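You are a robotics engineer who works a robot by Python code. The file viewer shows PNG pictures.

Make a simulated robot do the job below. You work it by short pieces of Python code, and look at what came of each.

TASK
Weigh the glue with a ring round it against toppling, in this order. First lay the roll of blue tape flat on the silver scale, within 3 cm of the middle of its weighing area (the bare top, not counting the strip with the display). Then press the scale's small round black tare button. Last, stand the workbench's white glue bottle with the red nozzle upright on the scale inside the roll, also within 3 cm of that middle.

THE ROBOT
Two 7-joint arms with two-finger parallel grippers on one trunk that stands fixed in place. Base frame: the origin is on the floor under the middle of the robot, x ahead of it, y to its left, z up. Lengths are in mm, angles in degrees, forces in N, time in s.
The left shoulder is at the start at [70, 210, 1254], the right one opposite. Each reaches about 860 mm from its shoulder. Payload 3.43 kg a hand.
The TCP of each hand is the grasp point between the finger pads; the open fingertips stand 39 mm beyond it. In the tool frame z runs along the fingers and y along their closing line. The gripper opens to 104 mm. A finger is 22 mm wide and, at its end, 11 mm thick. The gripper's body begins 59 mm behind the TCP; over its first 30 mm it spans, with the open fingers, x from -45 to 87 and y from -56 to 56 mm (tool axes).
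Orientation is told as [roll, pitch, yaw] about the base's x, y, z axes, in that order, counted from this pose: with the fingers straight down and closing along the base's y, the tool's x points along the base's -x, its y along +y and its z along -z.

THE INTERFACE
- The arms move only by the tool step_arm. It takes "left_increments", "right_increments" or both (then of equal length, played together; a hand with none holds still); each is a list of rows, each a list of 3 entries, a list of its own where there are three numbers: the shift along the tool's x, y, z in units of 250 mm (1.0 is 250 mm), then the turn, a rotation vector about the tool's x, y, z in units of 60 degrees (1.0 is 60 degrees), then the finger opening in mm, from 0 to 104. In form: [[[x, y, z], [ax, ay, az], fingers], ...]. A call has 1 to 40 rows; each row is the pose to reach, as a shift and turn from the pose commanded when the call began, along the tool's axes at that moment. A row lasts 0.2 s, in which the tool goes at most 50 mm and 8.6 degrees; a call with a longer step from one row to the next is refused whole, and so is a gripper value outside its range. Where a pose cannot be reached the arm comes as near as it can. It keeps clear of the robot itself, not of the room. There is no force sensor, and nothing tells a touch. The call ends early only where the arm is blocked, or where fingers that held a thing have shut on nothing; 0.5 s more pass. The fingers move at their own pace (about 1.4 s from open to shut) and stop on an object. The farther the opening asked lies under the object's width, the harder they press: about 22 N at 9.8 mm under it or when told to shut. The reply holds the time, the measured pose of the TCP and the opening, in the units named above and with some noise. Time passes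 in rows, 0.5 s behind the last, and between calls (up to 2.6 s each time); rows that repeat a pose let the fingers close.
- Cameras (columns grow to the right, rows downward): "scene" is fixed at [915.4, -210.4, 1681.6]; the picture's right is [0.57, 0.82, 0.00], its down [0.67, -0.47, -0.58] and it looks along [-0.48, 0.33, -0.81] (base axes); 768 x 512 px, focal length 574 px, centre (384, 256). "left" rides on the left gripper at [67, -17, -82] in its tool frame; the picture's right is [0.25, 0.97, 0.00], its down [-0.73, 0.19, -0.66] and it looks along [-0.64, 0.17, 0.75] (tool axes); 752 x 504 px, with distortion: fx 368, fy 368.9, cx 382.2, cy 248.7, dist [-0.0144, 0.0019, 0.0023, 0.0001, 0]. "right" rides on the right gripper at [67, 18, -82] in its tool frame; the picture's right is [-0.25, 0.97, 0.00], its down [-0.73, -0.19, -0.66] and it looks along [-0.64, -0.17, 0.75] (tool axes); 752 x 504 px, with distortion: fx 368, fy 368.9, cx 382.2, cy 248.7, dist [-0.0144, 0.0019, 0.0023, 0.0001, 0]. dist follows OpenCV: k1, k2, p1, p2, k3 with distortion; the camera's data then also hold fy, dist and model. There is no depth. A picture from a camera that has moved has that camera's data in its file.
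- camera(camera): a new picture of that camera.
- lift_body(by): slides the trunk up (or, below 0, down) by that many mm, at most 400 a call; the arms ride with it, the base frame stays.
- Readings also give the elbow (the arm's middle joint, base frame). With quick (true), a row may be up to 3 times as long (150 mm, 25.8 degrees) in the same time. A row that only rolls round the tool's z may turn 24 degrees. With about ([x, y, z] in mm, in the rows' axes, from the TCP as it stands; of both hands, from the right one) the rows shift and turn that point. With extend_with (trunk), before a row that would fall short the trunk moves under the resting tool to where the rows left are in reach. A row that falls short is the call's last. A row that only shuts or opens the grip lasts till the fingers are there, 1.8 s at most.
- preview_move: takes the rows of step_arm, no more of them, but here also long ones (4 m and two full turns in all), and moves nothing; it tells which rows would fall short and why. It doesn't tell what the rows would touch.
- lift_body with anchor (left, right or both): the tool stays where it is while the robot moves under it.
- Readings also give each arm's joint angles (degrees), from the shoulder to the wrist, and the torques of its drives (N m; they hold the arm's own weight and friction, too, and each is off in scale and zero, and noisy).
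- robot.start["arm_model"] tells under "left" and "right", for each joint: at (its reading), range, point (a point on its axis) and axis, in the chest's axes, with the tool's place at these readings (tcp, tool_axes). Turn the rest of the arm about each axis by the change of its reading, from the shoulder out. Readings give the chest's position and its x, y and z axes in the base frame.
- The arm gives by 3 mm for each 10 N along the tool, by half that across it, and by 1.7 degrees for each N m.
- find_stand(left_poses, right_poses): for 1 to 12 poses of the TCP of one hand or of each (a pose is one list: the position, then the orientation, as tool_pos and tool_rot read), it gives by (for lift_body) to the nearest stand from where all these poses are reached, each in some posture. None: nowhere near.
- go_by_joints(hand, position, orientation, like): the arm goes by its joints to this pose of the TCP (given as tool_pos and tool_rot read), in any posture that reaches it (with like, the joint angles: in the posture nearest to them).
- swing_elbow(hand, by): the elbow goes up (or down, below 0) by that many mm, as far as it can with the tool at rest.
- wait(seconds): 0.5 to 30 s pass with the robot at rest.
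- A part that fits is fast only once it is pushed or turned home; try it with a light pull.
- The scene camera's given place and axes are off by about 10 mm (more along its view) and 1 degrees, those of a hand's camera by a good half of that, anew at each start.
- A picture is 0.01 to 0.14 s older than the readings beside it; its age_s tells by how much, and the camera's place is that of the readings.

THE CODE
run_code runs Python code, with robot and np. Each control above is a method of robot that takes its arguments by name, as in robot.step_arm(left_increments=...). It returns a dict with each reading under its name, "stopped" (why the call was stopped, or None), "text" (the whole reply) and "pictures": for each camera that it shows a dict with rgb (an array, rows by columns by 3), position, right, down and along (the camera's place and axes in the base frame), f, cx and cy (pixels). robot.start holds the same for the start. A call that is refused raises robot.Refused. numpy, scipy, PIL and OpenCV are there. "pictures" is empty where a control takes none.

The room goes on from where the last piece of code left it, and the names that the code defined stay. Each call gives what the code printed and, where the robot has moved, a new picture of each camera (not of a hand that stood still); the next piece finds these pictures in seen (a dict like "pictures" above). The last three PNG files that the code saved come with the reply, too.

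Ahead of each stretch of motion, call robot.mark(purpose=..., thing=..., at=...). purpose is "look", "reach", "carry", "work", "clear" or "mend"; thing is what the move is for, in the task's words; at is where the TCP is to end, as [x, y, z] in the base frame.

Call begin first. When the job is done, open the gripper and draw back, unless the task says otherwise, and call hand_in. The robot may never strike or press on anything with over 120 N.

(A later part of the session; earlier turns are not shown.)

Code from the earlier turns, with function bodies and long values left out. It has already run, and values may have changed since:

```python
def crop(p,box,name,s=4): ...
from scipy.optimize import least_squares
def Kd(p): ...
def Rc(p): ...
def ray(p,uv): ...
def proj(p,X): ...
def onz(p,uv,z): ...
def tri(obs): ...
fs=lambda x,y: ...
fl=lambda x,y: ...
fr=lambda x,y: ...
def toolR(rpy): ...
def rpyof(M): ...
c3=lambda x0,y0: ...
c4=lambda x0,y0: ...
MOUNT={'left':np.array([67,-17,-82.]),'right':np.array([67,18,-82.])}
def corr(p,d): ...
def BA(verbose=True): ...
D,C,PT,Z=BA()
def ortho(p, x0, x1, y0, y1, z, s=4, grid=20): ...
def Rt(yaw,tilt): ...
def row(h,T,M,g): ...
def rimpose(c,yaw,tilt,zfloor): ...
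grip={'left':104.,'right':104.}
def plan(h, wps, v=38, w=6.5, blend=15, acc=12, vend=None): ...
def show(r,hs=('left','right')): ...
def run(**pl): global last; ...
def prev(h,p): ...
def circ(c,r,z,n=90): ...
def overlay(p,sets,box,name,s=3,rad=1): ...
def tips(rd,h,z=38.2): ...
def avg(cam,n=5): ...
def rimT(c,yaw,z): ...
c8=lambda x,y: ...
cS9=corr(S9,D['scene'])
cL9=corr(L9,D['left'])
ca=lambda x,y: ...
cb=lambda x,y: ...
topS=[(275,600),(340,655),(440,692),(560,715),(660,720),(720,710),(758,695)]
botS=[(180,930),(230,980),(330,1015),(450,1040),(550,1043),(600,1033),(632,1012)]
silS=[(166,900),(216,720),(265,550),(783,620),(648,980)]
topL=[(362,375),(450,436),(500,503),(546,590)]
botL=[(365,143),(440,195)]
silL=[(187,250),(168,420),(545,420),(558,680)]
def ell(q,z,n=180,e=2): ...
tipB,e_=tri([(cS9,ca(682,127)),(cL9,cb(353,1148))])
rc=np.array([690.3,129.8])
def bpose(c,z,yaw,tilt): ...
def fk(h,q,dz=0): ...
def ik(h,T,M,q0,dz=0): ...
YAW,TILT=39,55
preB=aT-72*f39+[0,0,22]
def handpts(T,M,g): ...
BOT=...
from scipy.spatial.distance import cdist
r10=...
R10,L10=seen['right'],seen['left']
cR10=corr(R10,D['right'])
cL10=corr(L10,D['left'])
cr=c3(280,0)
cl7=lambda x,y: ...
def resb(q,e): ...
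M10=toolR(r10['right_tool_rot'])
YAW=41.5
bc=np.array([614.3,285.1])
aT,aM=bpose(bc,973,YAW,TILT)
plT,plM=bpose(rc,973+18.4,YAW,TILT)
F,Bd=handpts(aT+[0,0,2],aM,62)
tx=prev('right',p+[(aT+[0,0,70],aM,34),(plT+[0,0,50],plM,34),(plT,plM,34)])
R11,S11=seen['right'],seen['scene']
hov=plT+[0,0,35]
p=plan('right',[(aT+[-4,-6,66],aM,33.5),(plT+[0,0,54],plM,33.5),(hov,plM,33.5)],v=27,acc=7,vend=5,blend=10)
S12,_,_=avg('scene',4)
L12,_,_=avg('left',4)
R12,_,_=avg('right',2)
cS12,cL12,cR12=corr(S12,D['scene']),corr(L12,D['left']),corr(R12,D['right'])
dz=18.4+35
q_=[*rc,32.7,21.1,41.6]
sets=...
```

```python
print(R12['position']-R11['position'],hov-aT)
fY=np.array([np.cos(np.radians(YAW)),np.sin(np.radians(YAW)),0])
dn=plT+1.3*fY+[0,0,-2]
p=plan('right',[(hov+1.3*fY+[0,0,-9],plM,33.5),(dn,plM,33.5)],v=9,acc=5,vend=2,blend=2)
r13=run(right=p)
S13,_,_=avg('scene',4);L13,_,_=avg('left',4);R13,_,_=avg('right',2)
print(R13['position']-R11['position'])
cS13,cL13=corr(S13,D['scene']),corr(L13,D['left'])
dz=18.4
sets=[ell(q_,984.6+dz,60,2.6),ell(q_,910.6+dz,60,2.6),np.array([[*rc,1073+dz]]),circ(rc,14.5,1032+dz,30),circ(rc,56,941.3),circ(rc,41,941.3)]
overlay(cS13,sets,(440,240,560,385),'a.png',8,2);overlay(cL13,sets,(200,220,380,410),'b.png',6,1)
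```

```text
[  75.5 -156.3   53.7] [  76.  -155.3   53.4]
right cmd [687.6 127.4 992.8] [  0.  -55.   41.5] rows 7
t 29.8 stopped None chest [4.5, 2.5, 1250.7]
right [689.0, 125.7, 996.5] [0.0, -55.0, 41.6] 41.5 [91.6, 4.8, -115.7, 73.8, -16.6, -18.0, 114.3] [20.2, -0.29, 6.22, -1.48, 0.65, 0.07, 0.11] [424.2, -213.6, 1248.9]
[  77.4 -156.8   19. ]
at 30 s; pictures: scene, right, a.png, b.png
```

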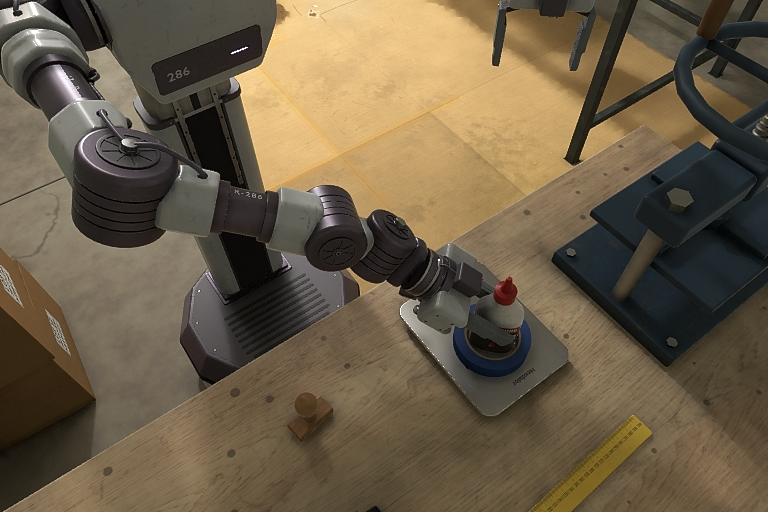

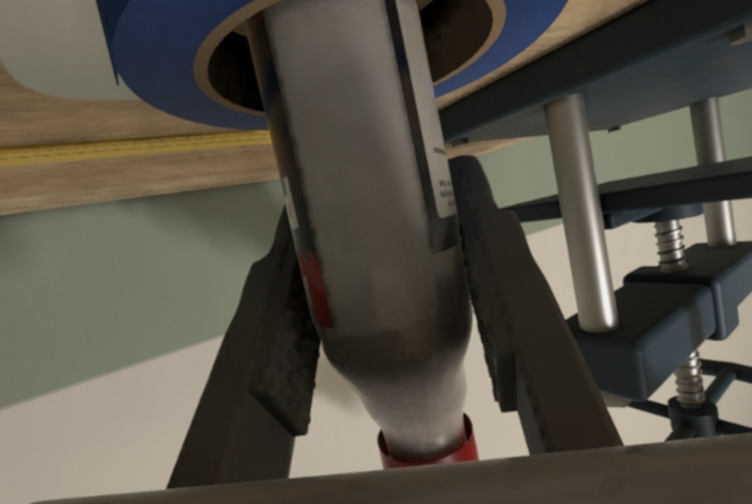

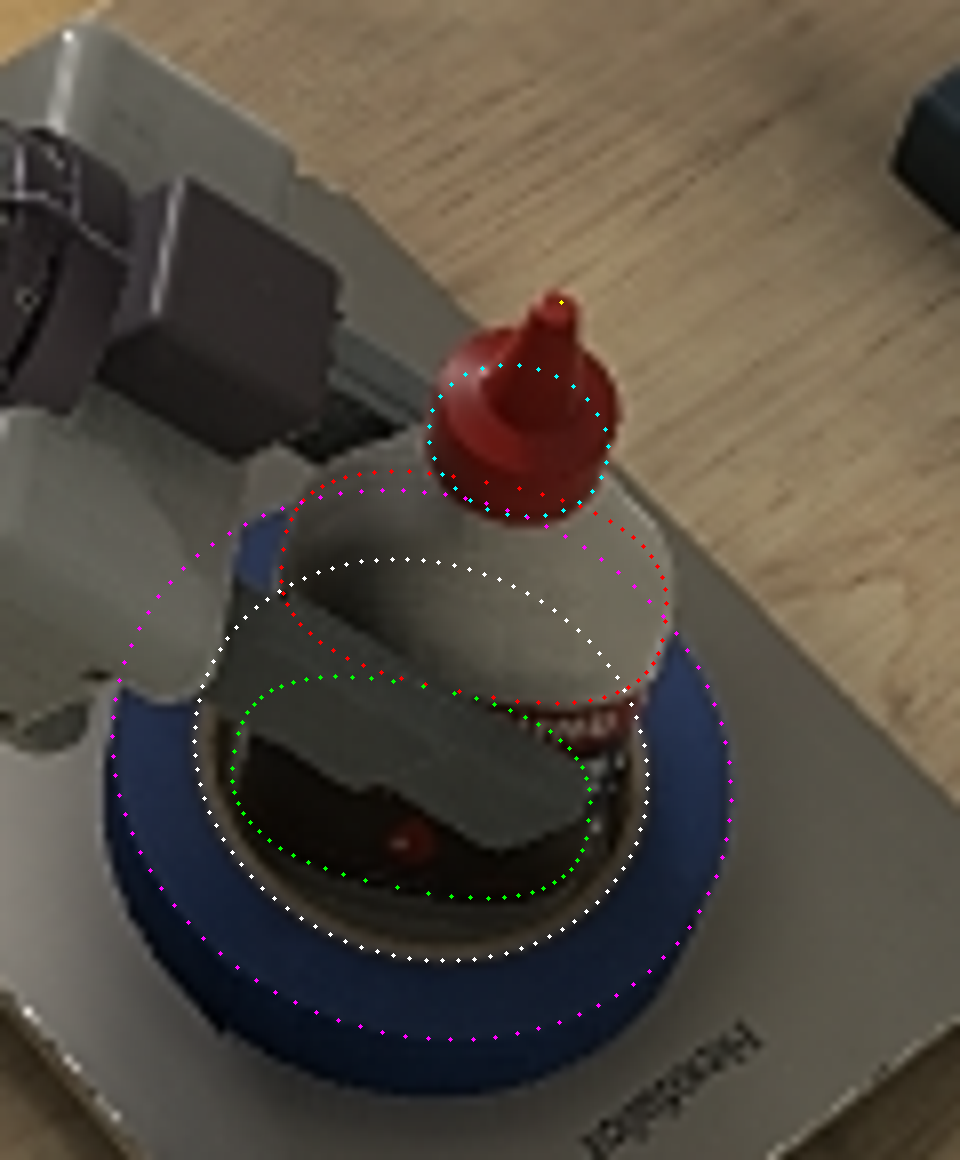

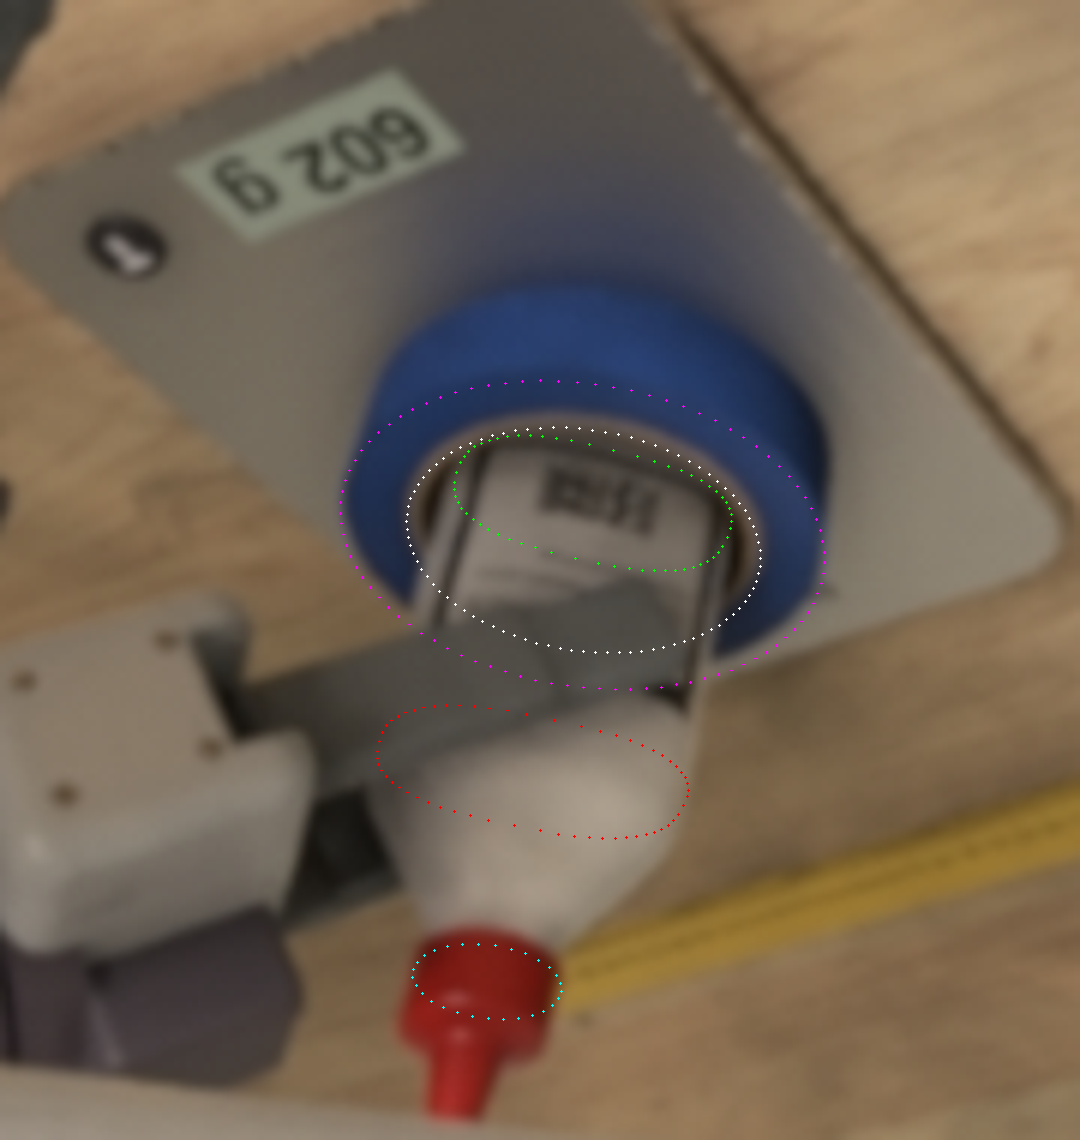

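```python
out=dn-150*fY+[0,0,95]
print(prev('right',[(dn,plM,70),(out,plM,104)]))
robot.mark(purpose='clear',thing='white glue bottle with the red nozzle',at=list(map(float,out)))
grip['right']=70.
r14=run(right=[(dn,plM,70.)]+plan('right',[(out,plM,104)],v=32,acc=8,vend=10))
S14,_,_=avg('scene',4);L14,_,_=avg('left',4);R14,_,_=avg('right',2)
cS14,cL14,cR14=corr(S14,D['scene']),corr(L14,D['left']),corr(R14,D['right'])
overlay(cS14,sets,(390,240,580,420),'a.png',6,1);overlay(cL14,sets,(200,220,380,410),'b.png',6,1)
overlay(cR14,sets,(150,0,600,300),'c.png',2,1)
```

```text
every row is in reach
right cmd [ 575.2   28.  1087.8] [  0.  -55.   41.5] rows 10
t 32.7 stopped None chest [4.5, 2.4, 1254.7]
right [574.9, 28.4, 1090.5] [-0.2, -55.3, 41.6] 102.3 [105.9, 25.9, -112.6, 115.3, -28.0, -32.0, 125.9] [18.97, -0.13, 8.17, -2.2, 1.29, -0.56, 0.07] [389.2, -340.4, 1333.7]
at 33 s; pictures: scene, right, a.png, b.png, c.png
```

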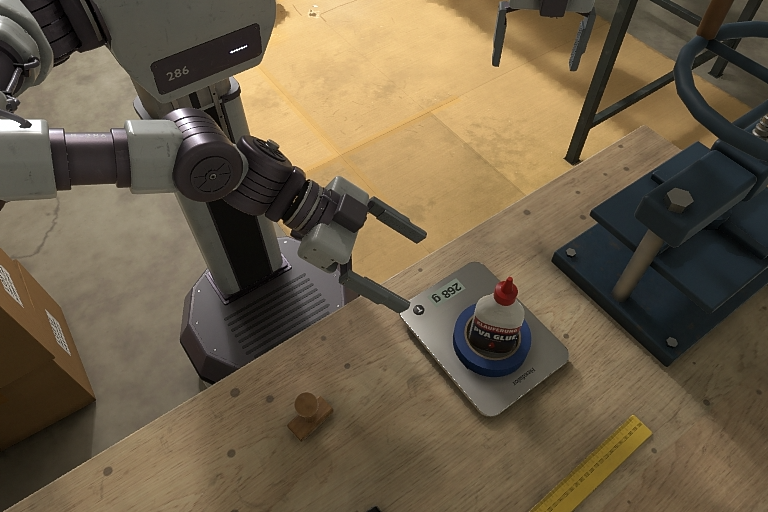

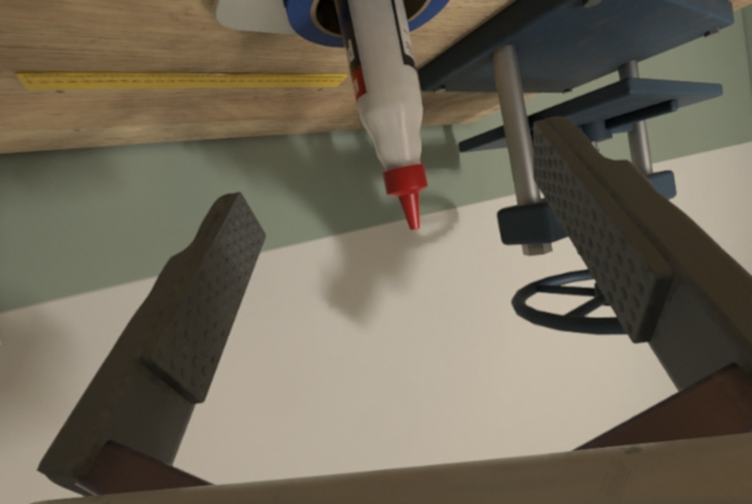

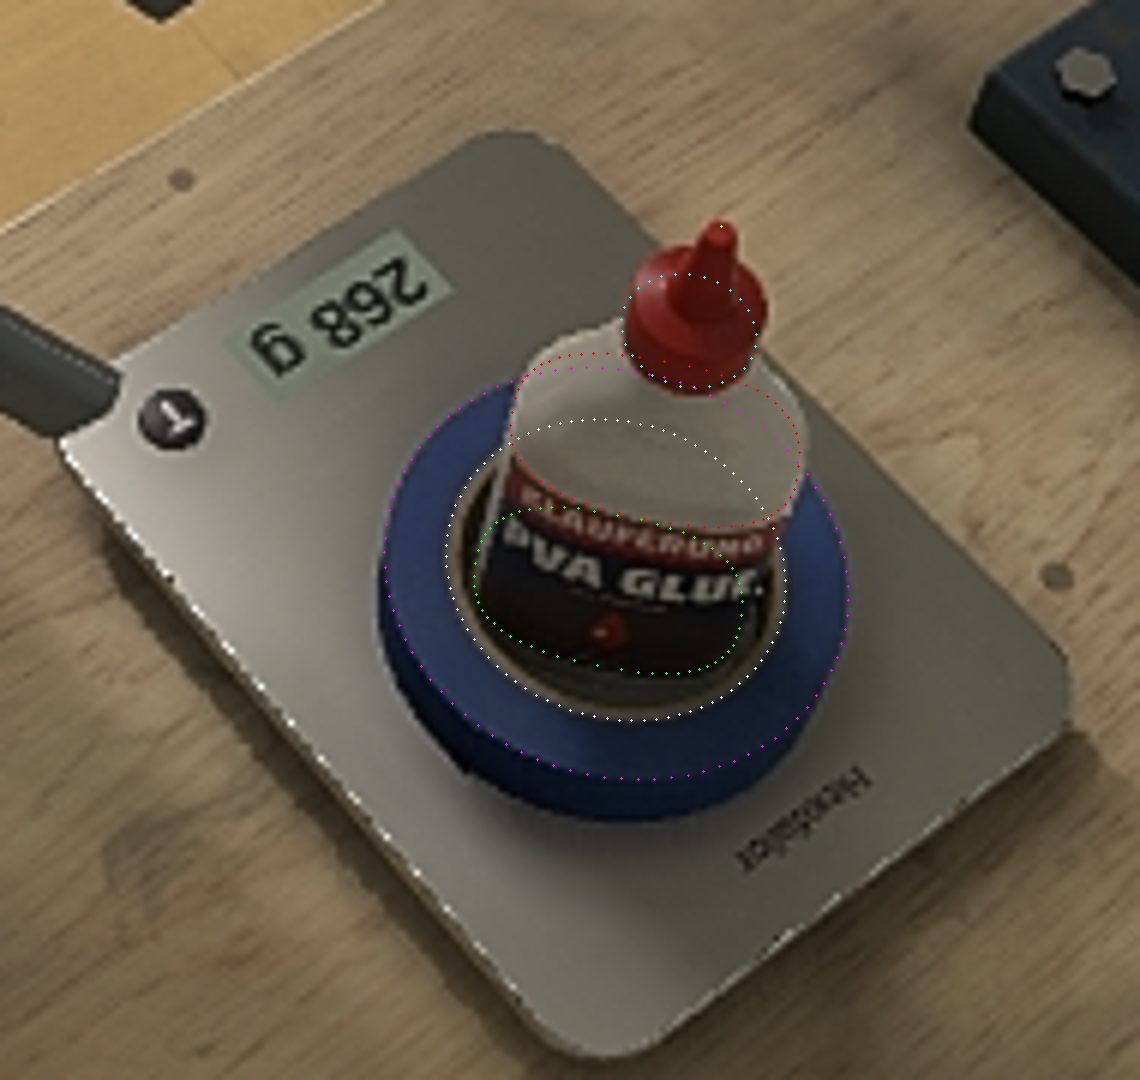

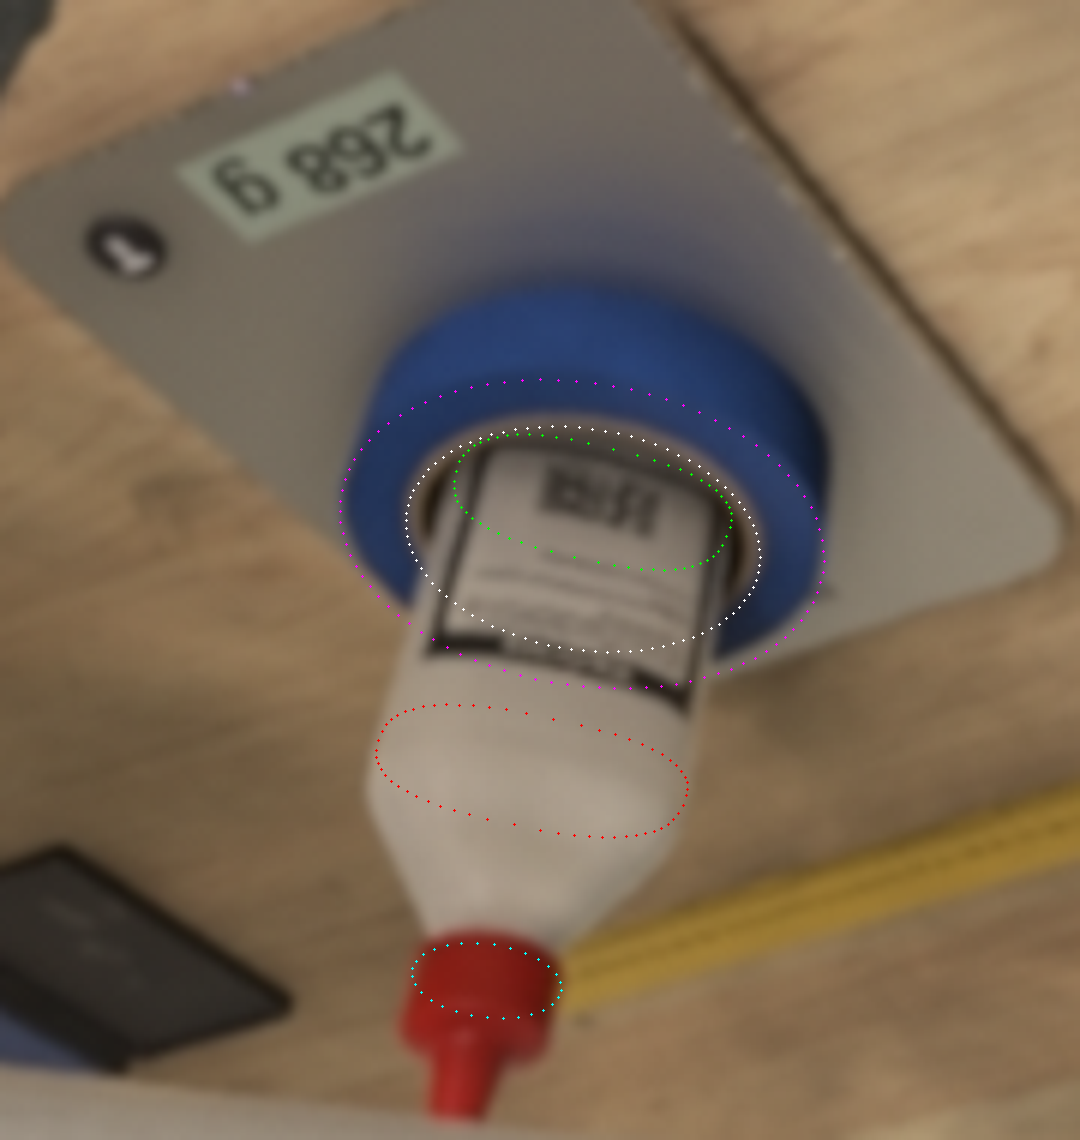

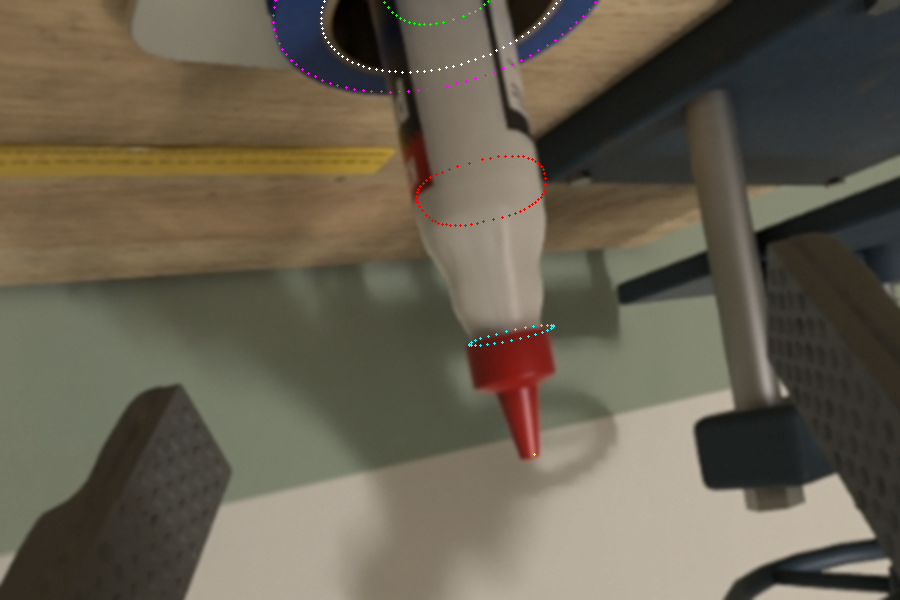

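Request:
hand_in()

```text
Handed in.
```

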